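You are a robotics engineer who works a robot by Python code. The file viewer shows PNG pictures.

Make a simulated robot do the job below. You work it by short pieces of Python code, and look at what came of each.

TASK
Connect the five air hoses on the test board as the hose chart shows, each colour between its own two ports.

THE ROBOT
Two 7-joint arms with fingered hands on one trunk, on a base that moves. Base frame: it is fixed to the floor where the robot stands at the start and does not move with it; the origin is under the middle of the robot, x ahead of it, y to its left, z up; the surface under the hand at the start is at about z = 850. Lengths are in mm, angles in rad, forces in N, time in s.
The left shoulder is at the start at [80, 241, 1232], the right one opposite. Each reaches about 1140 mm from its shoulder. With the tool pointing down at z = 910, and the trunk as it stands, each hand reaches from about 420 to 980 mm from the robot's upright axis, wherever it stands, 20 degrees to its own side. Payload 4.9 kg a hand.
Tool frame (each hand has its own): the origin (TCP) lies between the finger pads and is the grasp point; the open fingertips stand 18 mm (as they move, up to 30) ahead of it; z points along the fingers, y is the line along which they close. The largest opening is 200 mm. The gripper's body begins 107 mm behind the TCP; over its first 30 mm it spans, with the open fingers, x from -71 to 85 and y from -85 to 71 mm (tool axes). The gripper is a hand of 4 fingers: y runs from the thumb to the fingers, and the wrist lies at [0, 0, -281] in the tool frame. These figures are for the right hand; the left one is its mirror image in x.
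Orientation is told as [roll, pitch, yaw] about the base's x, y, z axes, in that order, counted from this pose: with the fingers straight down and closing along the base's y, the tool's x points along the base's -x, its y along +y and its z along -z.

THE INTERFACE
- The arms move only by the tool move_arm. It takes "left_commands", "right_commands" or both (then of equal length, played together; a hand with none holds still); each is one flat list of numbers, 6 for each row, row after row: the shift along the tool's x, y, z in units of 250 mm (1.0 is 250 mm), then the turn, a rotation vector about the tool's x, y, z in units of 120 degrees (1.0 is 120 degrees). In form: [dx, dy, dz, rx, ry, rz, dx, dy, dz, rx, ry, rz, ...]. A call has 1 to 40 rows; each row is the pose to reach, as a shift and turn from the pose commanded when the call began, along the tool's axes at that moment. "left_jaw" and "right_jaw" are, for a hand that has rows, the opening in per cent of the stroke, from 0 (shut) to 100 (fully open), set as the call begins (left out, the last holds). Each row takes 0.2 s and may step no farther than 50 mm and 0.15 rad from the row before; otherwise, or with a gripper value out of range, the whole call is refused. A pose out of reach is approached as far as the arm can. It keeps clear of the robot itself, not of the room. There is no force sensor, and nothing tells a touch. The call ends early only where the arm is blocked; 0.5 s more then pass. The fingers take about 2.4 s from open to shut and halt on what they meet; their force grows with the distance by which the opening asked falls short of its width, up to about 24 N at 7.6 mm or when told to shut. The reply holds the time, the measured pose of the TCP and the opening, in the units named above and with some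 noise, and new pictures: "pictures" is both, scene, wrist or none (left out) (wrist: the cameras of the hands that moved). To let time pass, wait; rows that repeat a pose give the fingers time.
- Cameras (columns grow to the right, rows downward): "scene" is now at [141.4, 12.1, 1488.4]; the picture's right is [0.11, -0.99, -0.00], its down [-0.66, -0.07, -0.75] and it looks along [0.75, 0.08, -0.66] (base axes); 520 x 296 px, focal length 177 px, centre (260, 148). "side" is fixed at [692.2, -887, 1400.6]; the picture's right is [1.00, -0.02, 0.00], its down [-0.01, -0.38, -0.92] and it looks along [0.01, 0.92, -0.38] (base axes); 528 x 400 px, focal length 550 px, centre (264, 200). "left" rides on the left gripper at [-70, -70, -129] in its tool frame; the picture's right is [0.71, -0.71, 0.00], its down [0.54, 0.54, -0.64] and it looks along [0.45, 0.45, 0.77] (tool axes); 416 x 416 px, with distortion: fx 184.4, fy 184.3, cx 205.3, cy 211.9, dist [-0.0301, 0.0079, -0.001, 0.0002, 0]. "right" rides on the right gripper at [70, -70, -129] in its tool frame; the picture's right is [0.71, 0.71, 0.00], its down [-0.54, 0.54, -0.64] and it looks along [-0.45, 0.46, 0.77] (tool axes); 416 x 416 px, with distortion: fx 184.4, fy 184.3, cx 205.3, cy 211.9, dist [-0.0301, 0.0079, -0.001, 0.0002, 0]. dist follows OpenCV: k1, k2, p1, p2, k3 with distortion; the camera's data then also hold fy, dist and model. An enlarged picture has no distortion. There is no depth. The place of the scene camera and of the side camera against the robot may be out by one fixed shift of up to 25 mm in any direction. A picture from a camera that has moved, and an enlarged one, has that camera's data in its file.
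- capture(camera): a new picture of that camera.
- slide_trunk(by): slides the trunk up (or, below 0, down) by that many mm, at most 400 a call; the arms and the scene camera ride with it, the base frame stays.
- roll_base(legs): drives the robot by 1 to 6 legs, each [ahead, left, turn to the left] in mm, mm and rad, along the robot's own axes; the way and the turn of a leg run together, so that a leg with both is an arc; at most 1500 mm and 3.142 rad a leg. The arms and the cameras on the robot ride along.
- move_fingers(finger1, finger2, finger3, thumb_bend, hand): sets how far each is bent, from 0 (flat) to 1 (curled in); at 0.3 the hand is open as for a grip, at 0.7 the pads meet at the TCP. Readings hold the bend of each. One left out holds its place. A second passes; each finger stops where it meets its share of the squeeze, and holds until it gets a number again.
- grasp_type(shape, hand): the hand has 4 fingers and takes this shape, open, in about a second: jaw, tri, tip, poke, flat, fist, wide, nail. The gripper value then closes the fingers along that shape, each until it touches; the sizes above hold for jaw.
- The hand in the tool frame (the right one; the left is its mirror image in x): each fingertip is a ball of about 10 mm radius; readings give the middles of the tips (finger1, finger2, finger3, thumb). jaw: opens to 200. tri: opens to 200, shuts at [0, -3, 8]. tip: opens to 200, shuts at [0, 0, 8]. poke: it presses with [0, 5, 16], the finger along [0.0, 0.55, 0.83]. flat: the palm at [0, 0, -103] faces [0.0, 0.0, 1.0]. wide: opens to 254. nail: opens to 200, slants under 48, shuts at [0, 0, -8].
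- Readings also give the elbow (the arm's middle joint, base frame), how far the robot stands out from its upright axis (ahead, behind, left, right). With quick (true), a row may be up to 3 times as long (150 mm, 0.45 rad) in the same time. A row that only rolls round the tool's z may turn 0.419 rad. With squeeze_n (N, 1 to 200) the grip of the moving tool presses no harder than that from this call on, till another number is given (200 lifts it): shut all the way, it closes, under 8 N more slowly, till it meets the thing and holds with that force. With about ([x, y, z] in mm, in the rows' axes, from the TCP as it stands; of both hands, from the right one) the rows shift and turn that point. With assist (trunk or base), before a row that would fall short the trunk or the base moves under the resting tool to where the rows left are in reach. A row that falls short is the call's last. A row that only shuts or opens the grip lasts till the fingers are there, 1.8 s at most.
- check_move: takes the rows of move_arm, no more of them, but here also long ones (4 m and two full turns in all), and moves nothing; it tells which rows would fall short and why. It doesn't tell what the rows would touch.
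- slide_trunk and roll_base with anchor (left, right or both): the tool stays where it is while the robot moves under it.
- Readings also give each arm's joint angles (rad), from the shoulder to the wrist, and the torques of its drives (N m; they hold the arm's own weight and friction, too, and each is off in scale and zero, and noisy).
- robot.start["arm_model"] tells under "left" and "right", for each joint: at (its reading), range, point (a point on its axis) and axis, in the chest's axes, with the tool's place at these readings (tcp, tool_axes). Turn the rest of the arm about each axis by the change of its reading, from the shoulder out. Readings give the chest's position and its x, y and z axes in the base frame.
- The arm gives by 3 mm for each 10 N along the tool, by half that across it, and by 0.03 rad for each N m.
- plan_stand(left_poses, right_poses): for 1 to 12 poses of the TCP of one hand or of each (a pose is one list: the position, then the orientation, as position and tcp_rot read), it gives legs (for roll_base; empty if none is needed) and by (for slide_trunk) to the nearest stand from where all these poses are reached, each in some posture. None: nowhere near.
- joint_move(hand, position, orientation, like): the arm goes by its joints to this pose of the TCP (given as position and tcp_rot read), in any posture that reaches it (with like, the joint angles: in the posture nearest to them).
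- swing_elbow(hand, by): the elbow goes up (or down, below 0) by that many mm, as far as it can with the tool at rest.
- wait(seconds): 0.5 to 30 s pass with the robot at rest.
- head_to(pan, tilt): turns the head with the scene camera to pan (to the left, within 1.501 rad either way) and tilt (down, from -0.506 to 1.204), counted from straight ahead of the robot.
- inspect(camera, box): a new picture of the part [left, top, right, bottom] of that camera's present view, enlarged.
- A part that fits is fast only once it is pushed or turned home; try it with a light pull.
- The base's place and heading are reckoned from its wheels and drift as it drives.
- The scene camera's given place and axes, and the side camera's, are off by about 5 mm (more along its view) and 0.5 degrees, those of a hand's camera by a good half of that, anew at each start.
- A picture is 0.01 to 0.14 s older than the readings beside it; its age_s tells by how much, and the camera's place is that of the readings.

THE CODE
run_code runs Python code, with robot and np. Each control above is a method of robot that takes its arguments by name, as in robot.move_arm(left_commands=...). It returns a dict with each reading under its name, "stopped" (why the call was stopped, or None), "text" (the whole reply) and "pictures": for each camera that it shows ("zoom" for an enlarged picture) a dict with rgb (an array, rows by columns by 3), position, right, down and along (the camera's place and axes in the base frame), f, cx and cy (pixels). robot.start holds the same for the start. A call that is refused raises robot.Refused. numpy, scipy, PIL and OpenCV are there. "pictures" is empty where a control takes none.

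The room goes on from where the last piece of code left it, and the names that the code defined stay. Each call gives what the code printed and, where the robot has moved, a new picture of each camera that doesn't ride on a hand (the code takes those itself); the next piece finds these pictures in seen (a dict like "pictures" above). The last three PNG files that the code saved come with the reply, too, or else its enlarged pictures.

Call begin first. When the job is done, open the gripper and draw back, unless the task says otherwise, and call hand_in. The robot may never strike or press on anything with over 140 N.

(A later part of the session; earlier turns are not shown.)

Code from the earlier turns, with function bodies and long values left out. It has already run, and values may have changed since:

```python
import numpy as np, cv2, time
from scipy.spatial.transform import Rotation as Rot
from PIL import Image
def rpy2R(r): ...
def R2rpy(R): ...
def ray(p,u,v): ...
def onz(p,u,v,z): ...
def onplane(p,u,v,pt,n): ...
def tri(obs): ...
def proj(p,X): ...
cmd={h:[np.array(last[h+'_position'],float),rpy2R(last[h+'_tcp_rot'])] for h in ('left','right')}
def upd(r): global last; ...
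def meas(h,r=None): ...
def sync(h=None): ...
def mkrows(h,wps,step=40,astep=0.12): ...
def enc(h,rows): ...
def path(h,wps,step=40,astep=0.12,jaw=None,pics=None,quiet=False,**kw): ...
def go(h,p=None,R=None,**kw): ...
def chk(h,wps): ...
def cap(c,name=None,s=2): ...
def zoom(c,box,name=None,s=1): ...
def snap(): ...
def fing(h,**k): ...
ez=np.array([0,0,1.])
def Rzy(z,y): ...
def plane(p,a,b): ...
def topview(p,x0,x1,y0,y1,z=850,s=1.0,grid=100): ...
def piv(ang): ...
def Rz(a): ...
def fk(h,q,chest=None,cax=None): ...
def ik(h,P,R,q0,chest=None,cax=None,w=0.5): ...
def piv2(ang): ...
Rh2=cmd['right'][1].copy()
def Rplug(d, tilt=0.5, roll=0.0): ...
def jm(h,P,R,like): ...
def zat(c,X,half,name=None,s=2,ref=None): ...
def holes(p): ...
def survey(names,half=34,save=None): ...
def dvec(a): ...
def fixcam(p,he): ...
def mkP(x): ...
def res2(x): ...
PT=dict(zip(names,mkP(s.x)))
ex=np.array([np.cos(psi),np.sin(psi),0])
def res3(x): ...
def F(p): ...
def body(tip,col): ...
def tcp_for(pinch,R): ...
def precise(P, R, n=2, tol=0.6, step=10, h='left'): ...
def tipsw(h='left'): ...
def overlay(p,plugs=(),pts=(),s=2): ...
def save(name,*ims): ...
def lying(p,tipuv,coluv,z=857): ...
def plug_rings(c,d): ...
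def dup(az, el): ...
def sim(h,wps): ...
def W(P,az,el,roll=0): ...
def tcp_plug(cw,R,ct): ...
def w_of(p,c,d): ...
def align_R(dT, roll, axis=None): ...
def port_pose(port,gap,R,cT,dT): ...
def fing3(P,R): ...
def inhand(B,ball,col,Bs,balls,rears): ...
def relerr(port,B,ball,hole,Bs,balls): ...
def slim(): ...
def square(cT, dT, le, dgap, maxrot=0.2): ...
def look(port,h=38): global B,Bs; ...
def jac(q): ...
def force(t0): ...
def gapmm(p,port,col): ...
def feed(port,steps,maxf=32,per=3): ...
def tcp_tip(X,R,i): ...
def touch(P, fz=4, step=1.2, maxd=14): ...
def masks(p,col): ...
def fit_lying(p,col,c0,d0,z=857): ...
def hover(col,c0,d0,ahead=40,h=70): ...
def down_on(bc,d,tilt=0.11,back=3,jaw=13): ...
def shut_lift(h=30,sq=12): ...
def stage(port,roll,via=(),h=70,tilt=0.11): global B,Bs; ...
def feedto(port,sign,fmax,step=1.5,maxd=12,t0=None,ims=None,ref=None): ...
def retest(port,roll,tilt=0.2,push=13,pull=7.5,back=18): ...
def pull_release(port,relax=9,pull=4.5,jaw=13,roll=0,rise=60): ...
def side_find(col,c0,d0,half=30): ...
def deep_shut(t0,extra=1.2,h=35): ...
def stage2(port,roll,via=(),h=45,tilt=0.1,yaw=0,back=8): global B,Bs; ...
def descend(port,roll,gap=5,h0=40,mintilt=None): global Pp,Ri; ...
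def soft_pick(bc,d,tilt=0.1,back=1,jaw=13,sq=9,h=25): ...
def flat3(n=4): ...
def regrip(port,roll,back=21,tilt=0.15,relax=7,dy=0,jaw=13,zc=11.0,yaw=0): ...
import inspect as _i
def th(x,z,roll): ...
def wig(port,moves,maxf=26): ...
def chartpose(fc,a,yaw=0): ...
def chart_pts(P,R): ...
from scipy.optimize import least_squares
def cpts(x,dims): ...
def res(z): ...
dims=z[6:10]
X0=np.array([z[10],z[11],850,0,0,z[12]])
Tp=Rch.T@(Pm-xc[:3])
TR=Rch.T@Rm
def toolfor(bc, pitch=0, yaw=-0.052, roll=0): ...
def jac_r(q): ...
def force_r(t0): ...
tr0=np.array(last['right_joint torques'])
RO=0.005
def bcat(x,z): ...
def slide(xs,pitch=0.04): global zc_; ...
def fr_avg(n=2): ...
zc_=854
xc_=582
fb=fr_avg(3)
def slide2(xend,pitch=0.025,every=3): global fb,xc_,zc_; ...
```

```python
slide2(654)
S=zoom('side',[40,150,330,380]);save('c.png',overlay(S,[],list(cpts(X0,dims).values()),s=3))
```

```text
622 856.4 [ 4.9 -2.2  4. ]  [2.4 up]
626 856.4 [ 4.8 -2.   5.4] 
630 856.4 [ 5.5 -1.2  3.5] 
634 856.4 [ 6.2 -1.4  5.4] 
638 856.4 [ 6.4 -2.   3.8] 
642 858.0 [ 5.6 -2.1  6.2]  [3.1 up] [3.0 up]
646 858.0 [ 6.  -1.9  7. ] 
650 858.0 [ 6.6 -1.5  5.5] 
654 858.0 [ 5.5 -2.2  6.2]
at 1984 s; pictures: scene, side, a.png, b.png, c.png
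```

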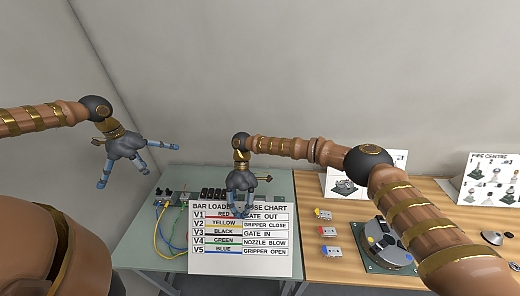

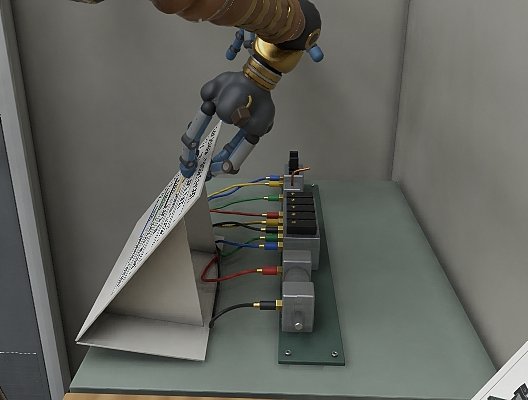

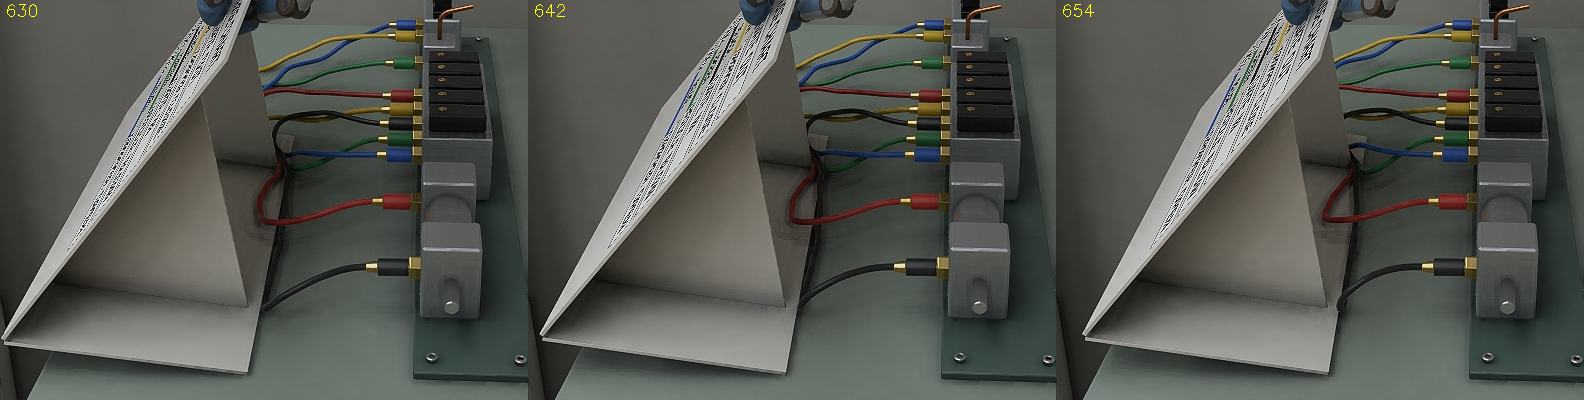

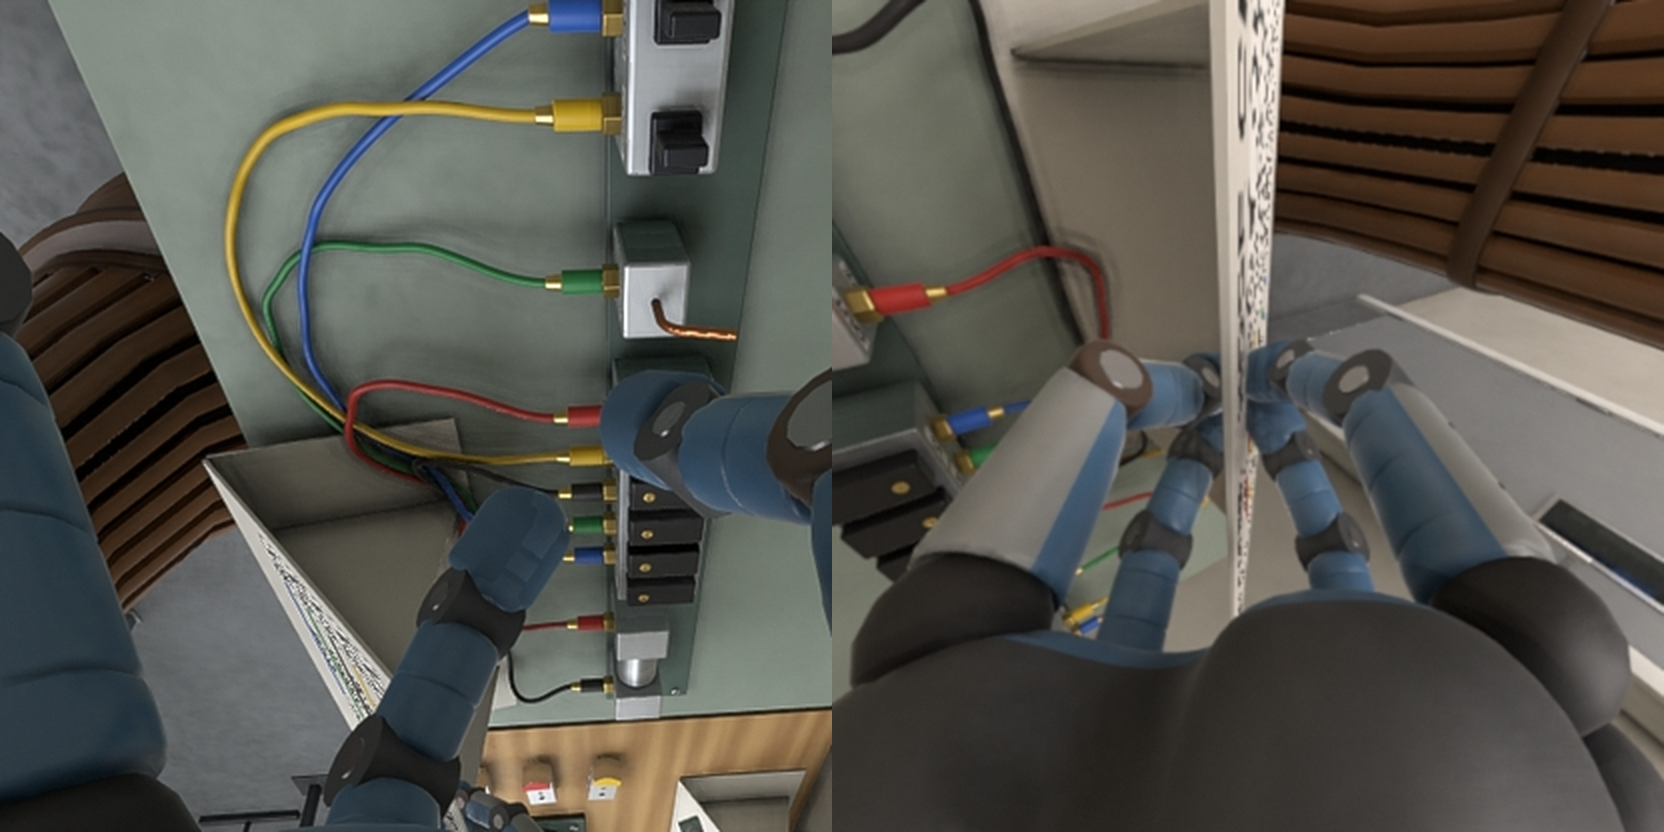

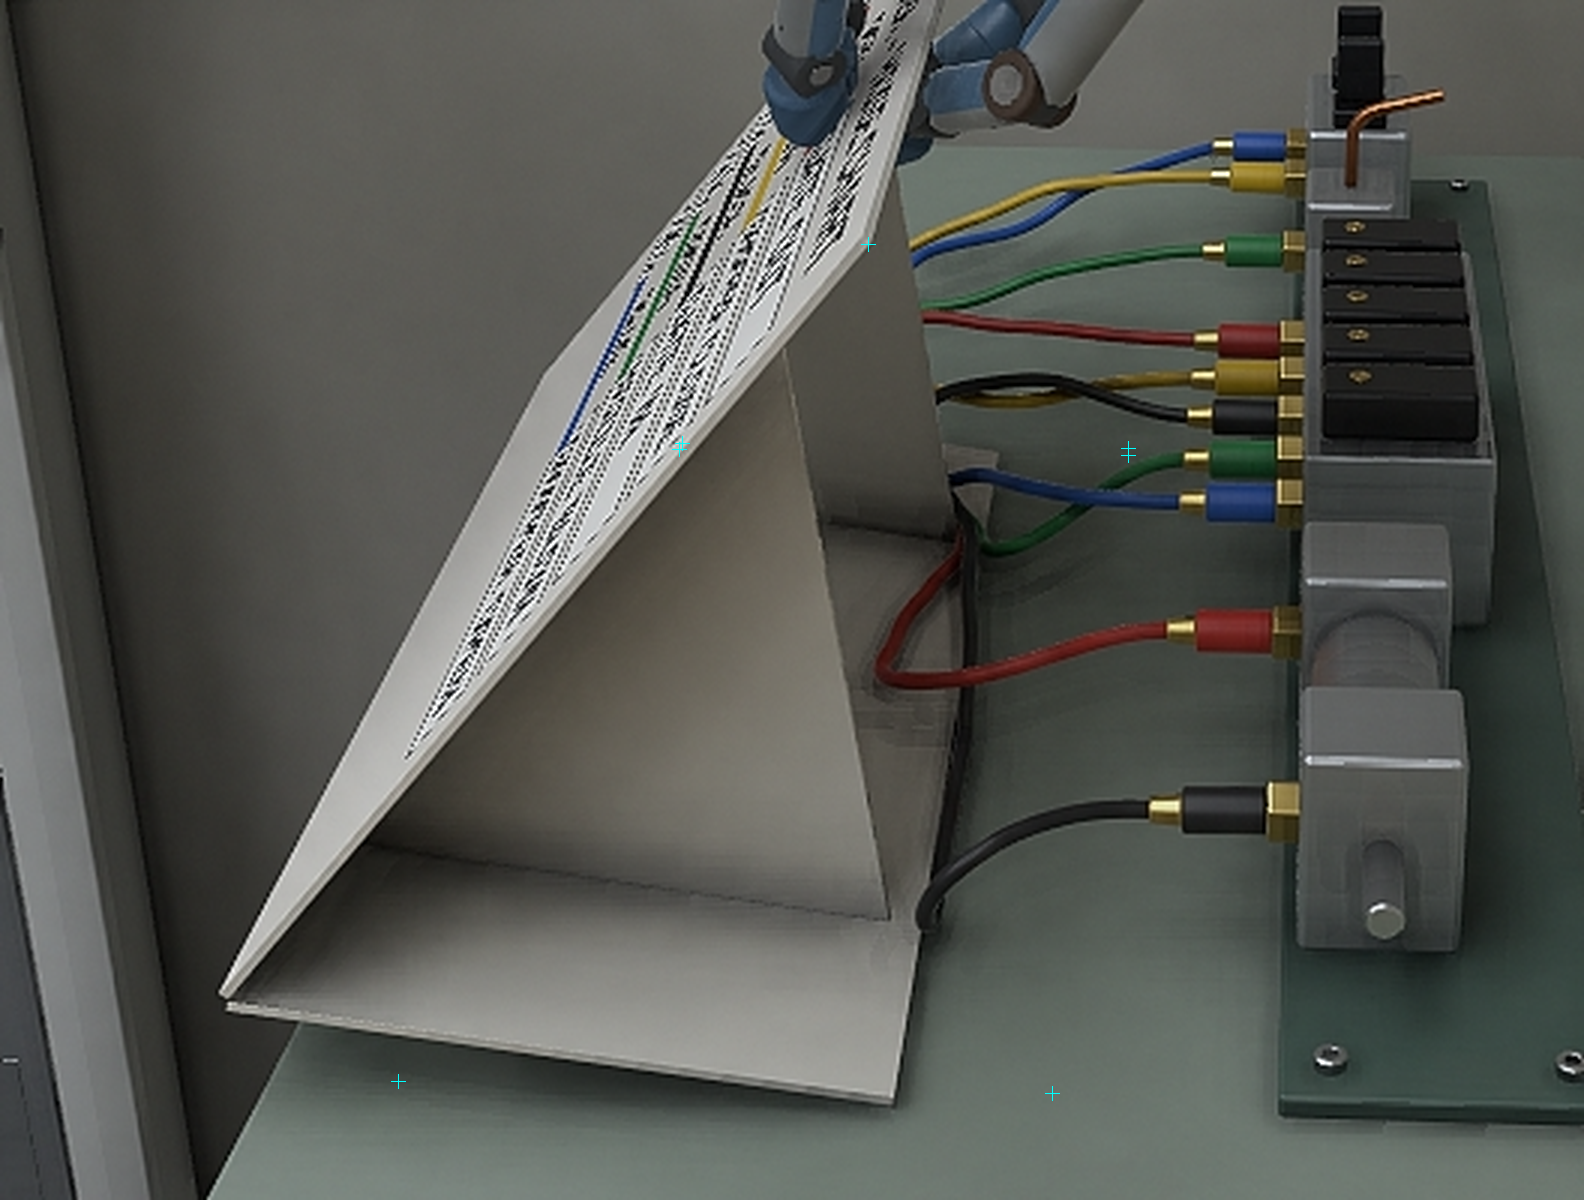

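```python
r=go('right',*toolfor(bcat(xc_,zc_+0.5),0.0,roll=RO),step=2,astep=0.005,quiet=True);zc_+=0.5;print(np.round(fr_avg(),1))
src=_i.getsource(slide2).replace('zc_>861','zc_>866');exec(src)
slide2(682,pitch=0.0)
S=zoom('side',[40,150,330,380]);save('c.png',overlay(S,[],list(cpts(X0,dims).values()),s=3))
```

```text
[ 5.3 -1.8  7.1]
658 858.5 [ 5.4 -1.9  6.2] 
662 858.5 [ 5.8 -1.8  7.2] 
666 858.5 [ 5.8 -2.2  8. ] 
670 858.5 [ 5.5 -2.2  6.9] 
674 858.5 [ 5.7 -1.9  6.7] 
678 858.5 [ 5.8 -2.3  6.8] 
682 859.3 [ 6.6 -2.3  8.2]  [4.5 up]
at 2003 s; pictures: scene, side, a.png, b.png, c.png
```

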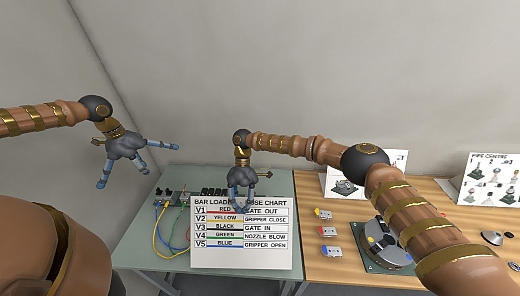

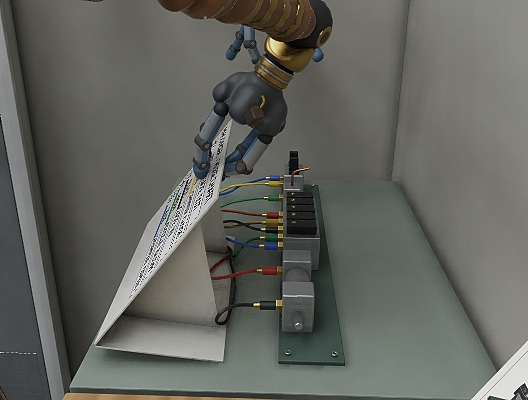

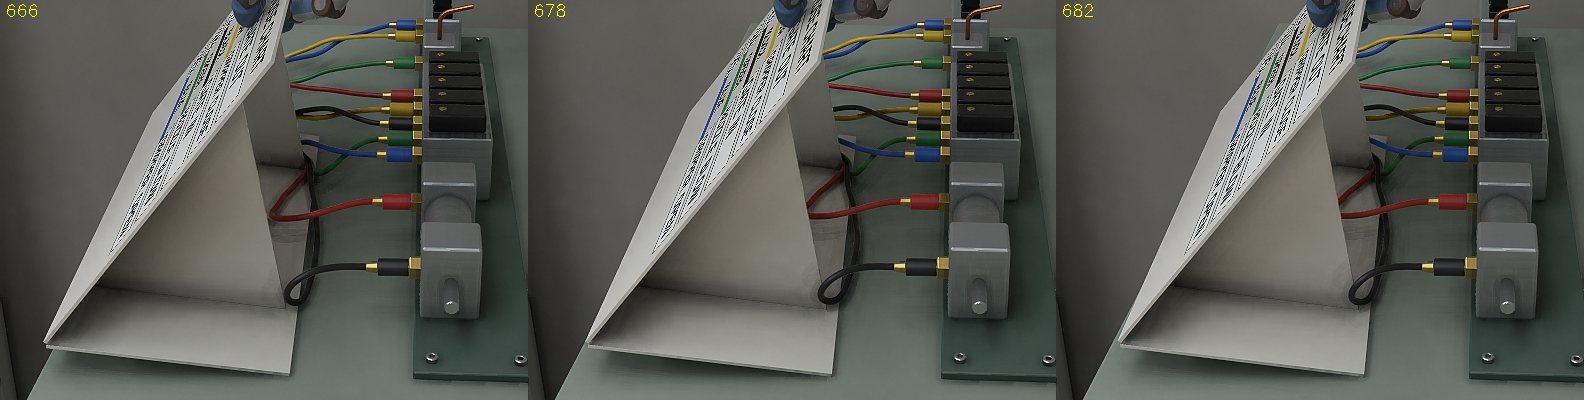

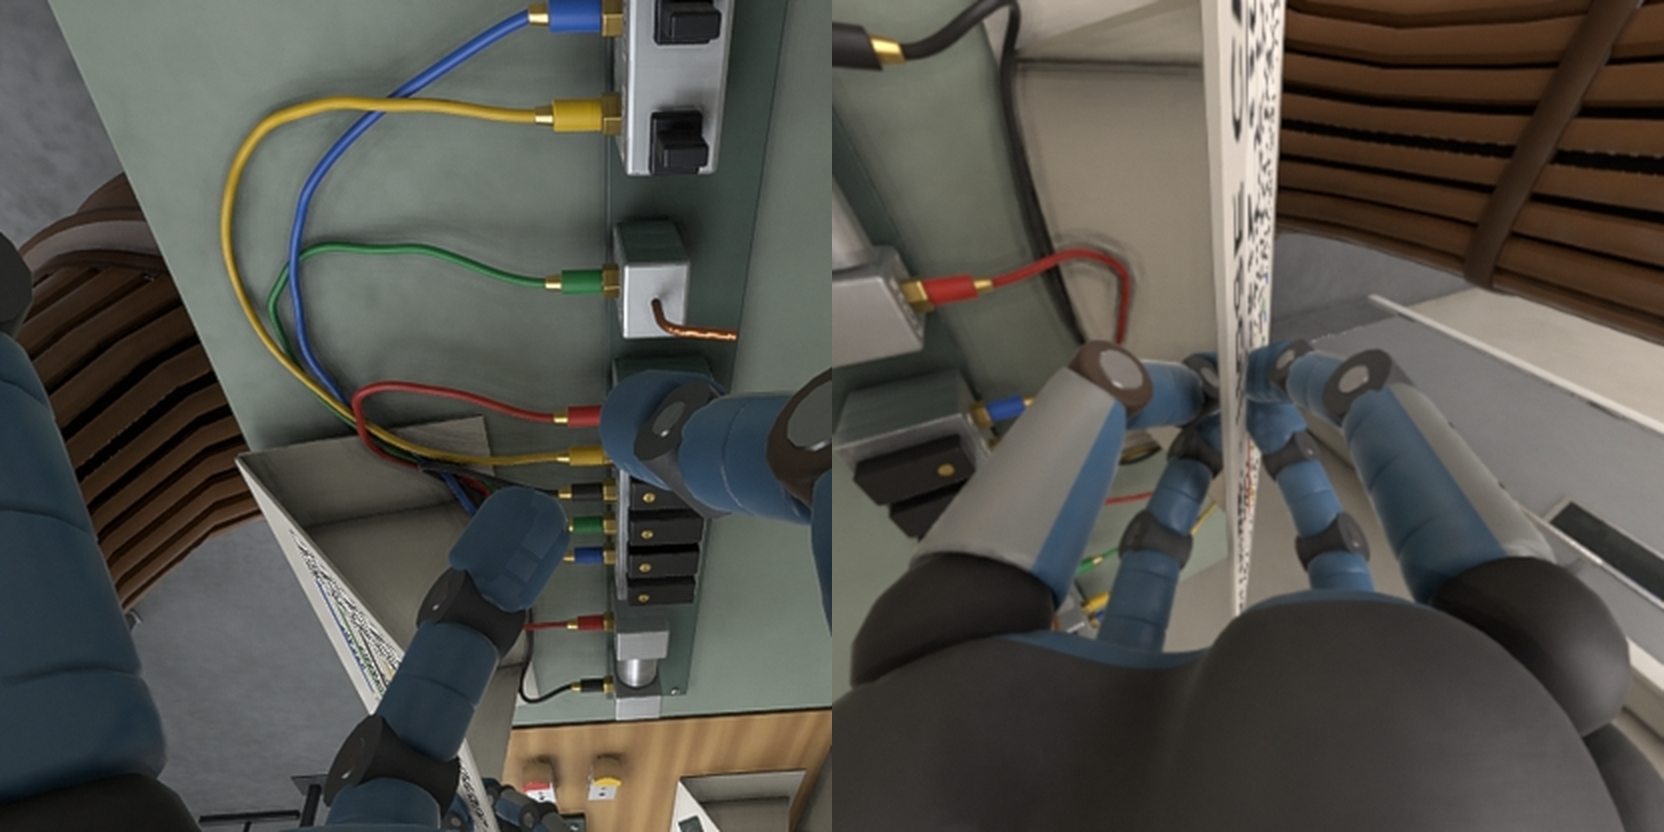

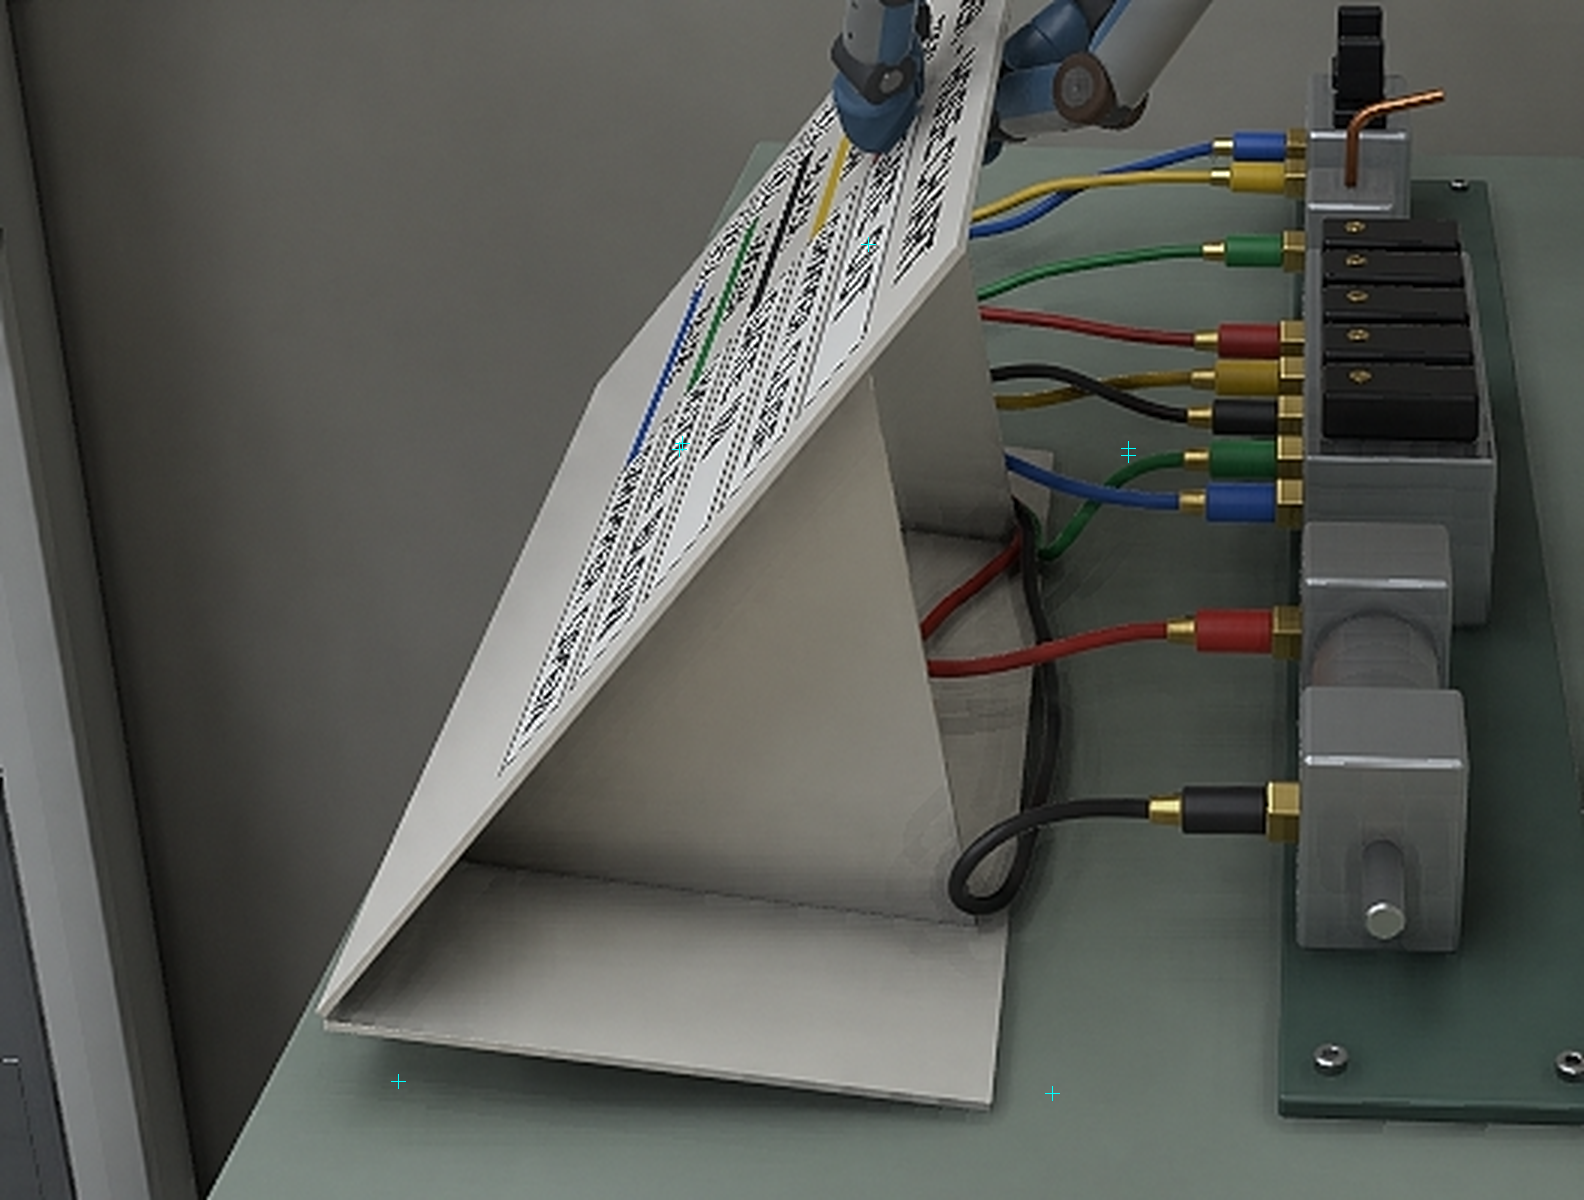

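```python
L=cap('left');Lz=zat('left',[600,220,860],110)
ob=[(F(S),'nf',325/3,1028/3,1),(F(S),'nb',991/3,1109/3,1),(F(S),'fbt',1052/3,454/3,1),(F(S),'nt',963/3,252/3,1),(F(Lz),'fbt',484/2,416/2,0.5),(F(Lz),'fft',238/2,454/2,0.5)]
def fitc(ob,x0):
    s=least_squares(lambda x:np.concatenate([(proj(q,cpts(x,dims)[k])[0]-[u,v])*w for q,k,u,v,w in ob]),x0);print(np.round(s.x,3),np.round(s.fun,1));return s.x
xa=fitc(ob,np.r_[455,15,875,0,0.12,-0.03]);ca=cpts(xa,dims);print({k:np.round(v,1).tolist() for k,v in ca.items()})
Pm3,Rm3=meas('right');Ra=Rot.from_rotvec(xa[3:]).as_matrix();print('tcp in chart',Ra.T@(Pm3-xa[:3]),'was',Tp,'deflection',Rot.from_matrix(Ra@TR@Rm3.T).as_rotvec())
print(Pm3,cmd['right'][0])
```

```text
[457.504  11.235 877.07    0.006   0.157  -0.016] [ 0.  -0.2  0.1 -0.2  0.   0.1 -0.1  0.2 -0.6 -0.2  0.5  0.5]
{'nf': [454.2, -195.3, 876.1], 'nb': [641.8, -198.2, 846.4], 'fb': [648.4, 214.9, 848.3], 'ff': [460.8, 217.7, 878.0], 'fbt': [648.9, 214.8, 851.2], 'fft': [462.8, 217.7, 880.7], 'nt': [642.4, -199.4, 1112.8], 'ft': [649.1, 213.6, 1114.7]}
tcp in chart [125.802  -3.81  229.486] was [128.095  -4.437 227.989] deflection [0.006 0.151 0.033]
[ 617.6    3.9 1084. ] [ 619.932    5.746 1087.264]
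at 2003 s; pictures: 3255_zoom.png
```

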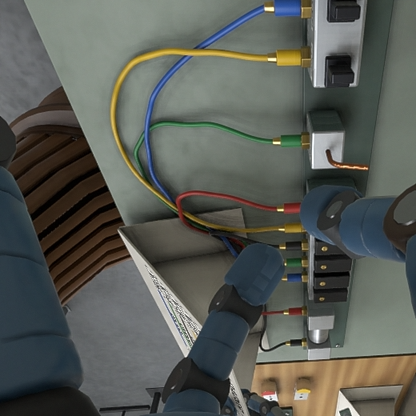

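```python
yw=-0.052
for k in range(3):
    xc_+=3;yw-=0.008
    r=go('right',*toolfor(bcat(xc_,zc_)+np.array([0,1.5*(k+1),0]),0.0,yaw=yw,roll=RO),step=2,astep=0.004,quiet=True);f=fr_avg();print(xc_,zc_,np.round(f,1))
    if f[2]<fb[2]-2: zc_+=0.8
f0=fr_avg(3);Pc,Rc_=cmd['right'][0].copy(),cmd['right'][1].copy();dz=0
for i in range(8):
    dz-=0.8;r=go('right',Pc+ez*dz,Rc_,step=2,quiet=True);f=fr_avg()-f0;print('down',round(dz,1),np.round(f,1))
    if f[2]<-4: break
p0_=0.16;ey_=Rz(-0.05)@np.array([0,1,0.]);ex_=Rz(-0.05)@np.array([1,0,0.])
arc=lambda p:np.array([229*np.sin(p)-64*np.cos(p),229*np.cos(p)+64*np.sin(p)])
for k in range(1,9):
    t=k/8;a_=arc(p0_*(1-t))-arc(p0_)
    r=go('right',Pc+ex_*a_[0]+ez*(a_[1]+dz),Rot.from_rotvec(-ey_*0.042*t).as_matrix()@Rc_,step=2,astep=0.004,quiet=True);f=fr_avg()-f0;print(k,np.round(a_,1),round(dz,1),np.round(f,1))
    if f[2]<-8: dz+=0.8
    elif f[2]>-3: dz-=0.8
S=zoom('side',[40,150,330,380]);save('c.png',overlay(S,[],list(cpts(X0,dims).values()),s=3))
save('b.png',overlay(zat('left',[600,220,860],110)),overlay(cap('right')))
```

```text
685 859.2999999999997 [ 6.2 -2.3  7.8]
688 859.2999999999997 [ 6.3 -1.7  7.8]
691 859.2999999999997 [ 6.1 -2.3  7.7]
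down -0.8 [-0.5  0.2 -0.8]
down -1.6 [ 0.5 -0.2 -3.2]
down -2.4 [ 0.9 -0.1 -6.5]
1 [-4.7 -0.6] -2.4 [ 0.4 -0.2 -2.9]
2 [-9.4 -1.3] -3.2 [ 0.4 -0.5 -5.5]
3 [-14.1  -2. ] -3.2 [ 0.4  0.4 -5.8]
4 [-18.8  -2.9] -3.2 [-0.5 -0.2 -6.9]
5 [-23.5  -3.8] -3.2 [-0.2  2.  -6.1]
6 [-28.1  -4.9] -3.2 [-1.2  0.1 -3.4]
7 [-32.7  -6. ] -3.2 [-3.4 -0.  -7.4]
8 [-37.3  -7.3] -3.2 [-4.8  0.3 -9.7]
at 2032 s; pictures: scene, side, c.png, b.png
```

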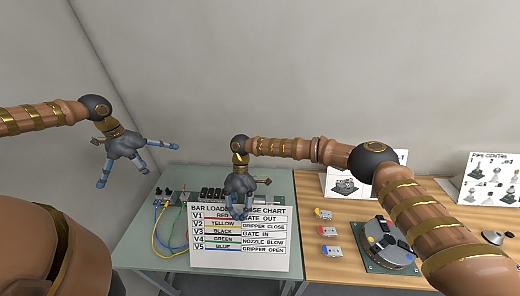

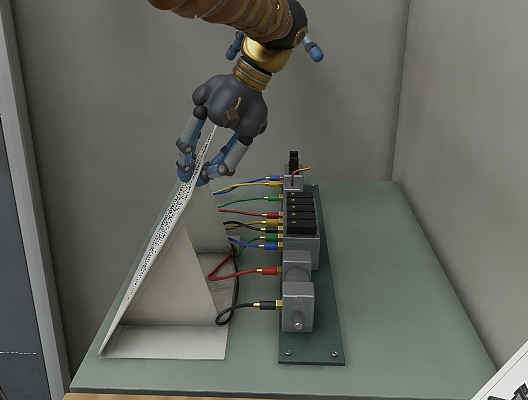

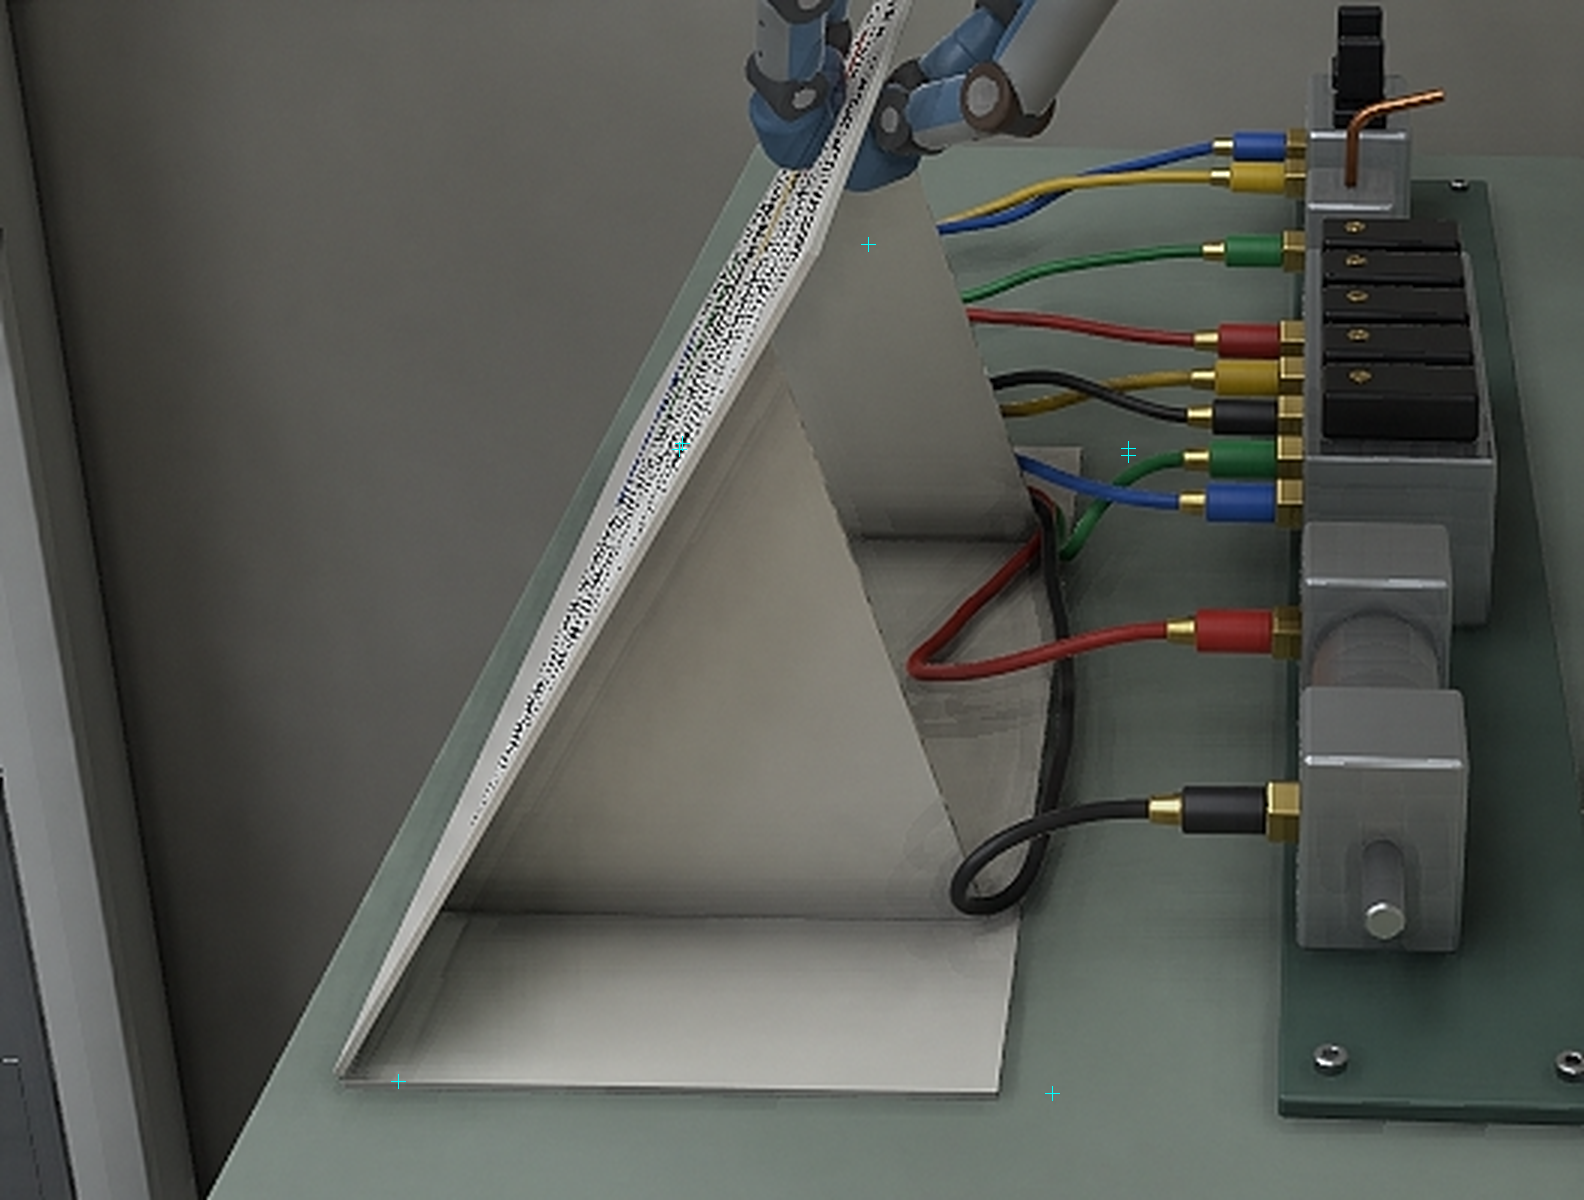

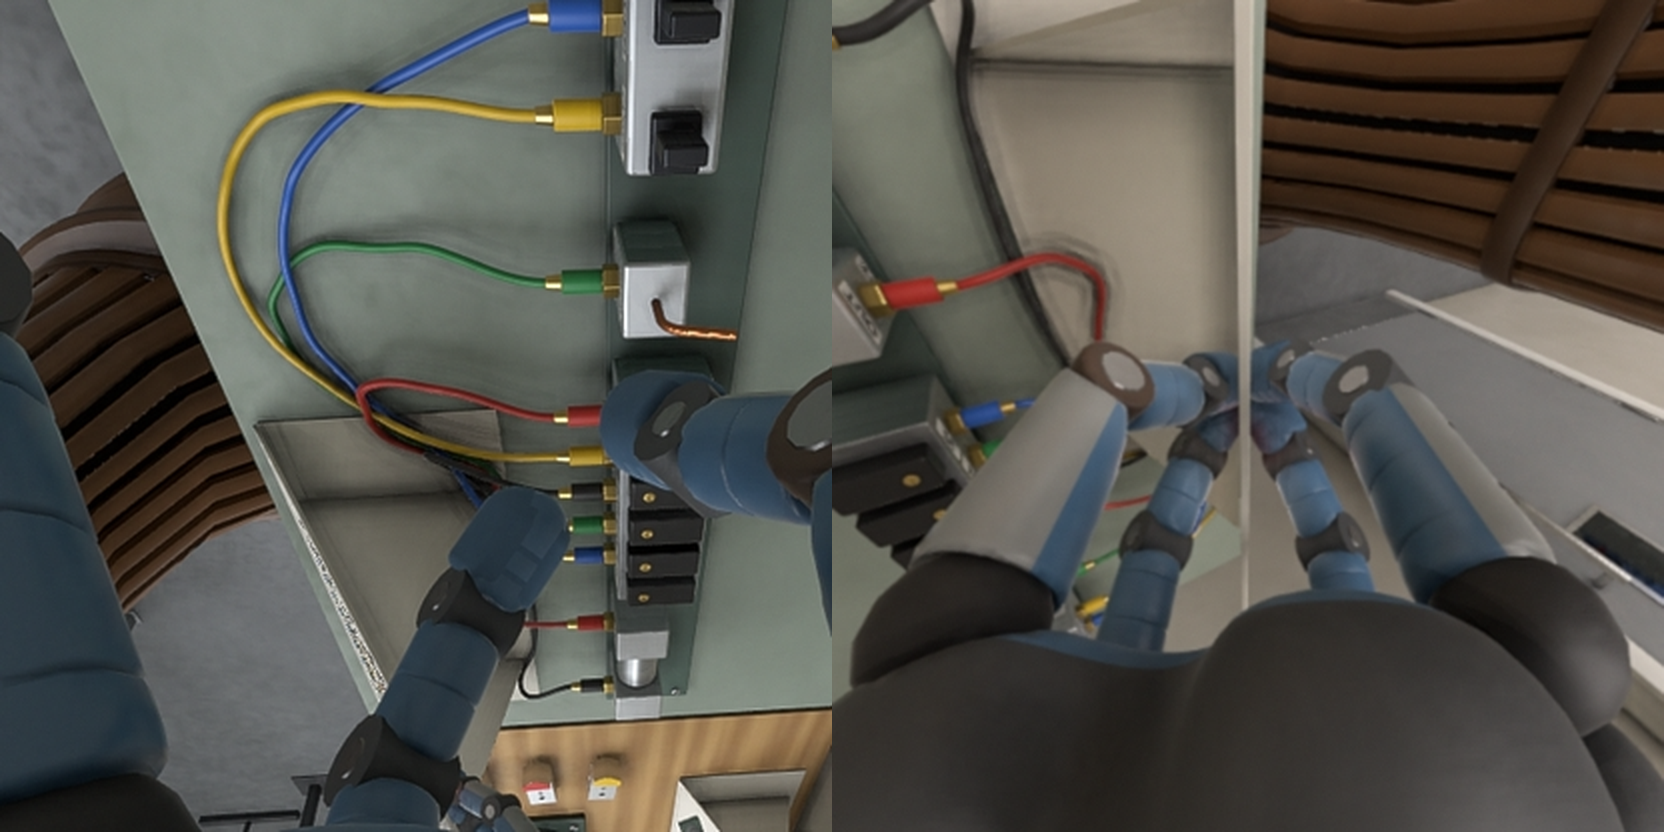

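```python
r=go('right',cmd['right'][0]+ex*1.2+ez*1.0,step=2,quiet=True);print(np.round(fr_avg()-f0,1))
r=go('right',jaw=12,quiet=True);r=upd(robot.wait(seconds=1));print(r['right_fingertips'],np.round(fr_avg()-f0,1))
S1=zoom('side',[40,150,330,380]);r=upd(robot.wait(seconds=5));S2=zoom('side',[40,150,330,380])
save('c.png',overlay(S1,[],list(cpts(X0,dims).values()),s=2)[:, :900],overlay(S2,[],list(cpts(X0,dims).values()),s=2)[:, :900])
save('b.png',overlay(cap('right')))
```

```text
[-3.5  1.9 -8.7]
[[22.5, -0.1, 8.3], [0.0, 22.0, 7.7], [-22.5, 0.3, 8.0], [-0.3, -21.7, 7.4]] [-2.9  0.9 -5.1]
at 2042 s; pictures: scene, side, c.png, b.png
```

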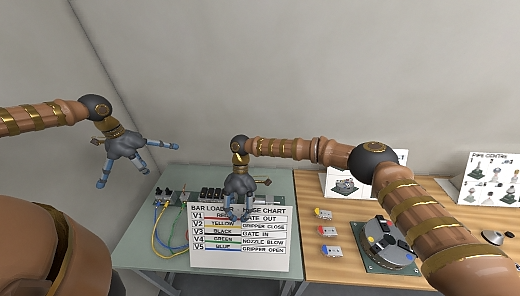

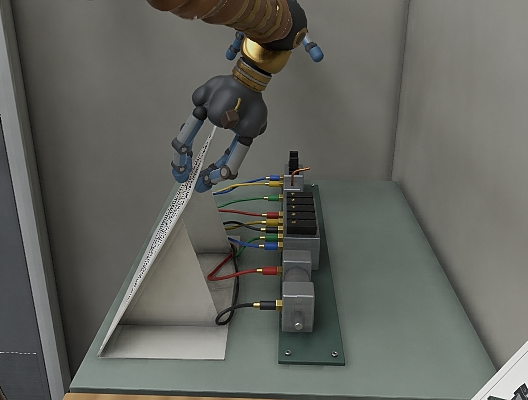

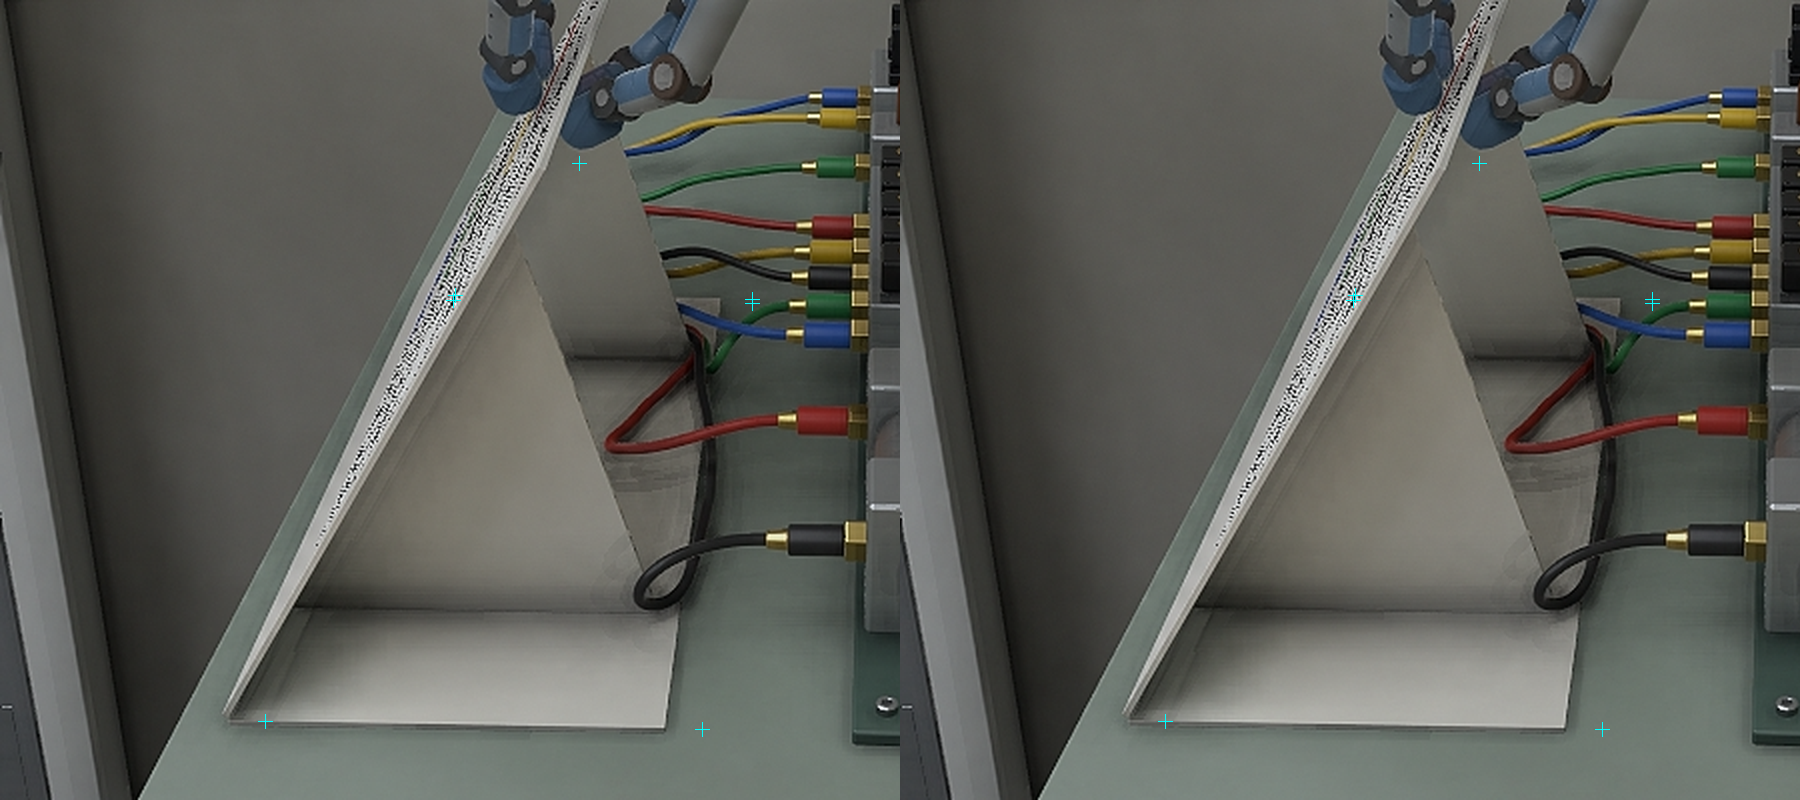

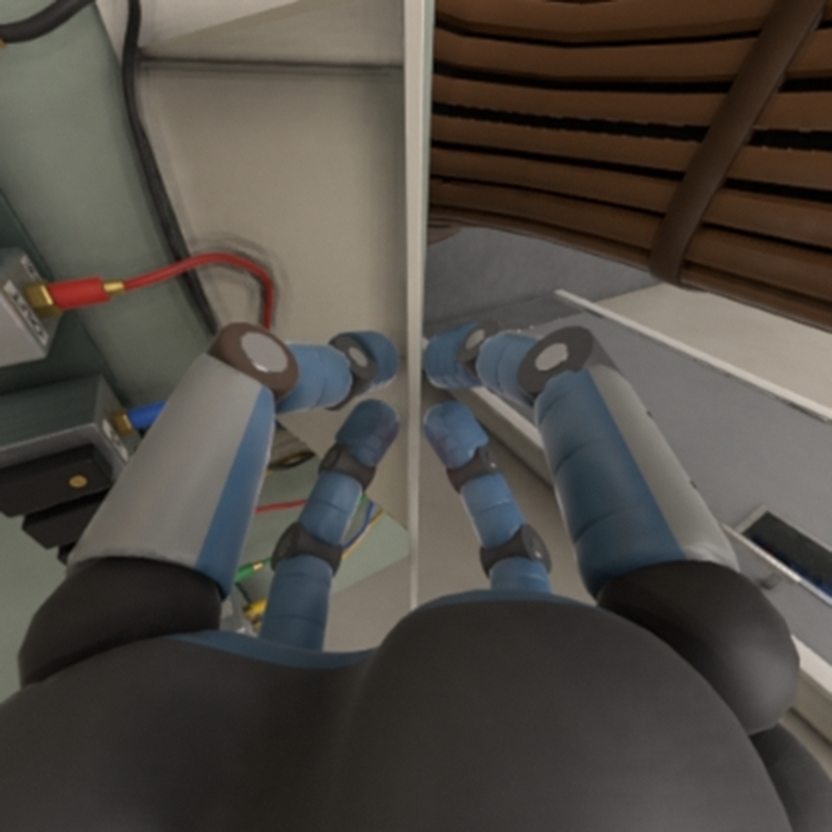

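```python
r=go('right',jaw=35,quiet=True)
P1=cmd['right'][0]-cmd['right'][1][:,2]*110
wp=[(P1,cmd['right'][1]),(P1+[-30,-120,60],Rh2),(np.array([560,-250,1270.]),Rz(-0.4)@Rh2)]
if sim('right',wp):
    r=path('right',wp,step=15,astep=0.06)
r=upd(robot.wait(seconds=1))
ims=[]
for X,h in ((PT['IN']+[-25,10,0],30),(PT['OUT']+[-25,0,0],30),(PT['V3']+[-25,0,0],32),(PT['CLOSE']+[-20,-20,0],26)):
    ims.append(np.clip(overlay(zat('side',X,h),s=2)[:,80:980]*1.25,0,255).astype('uint8'))
Image.fromarray(np.vstack([np.hstack(ims[:2]),np.hstack(ims[2:])])).save('a.png')
```

```text
right at [ 558.  -251.2 1268. ] rpy [0.187 0.185 0.342] err [-2.  -1.2 -2. ] 0.004 w 71.1 t 2049.3
at 2050 s; pictures: scene, side, a.png
```

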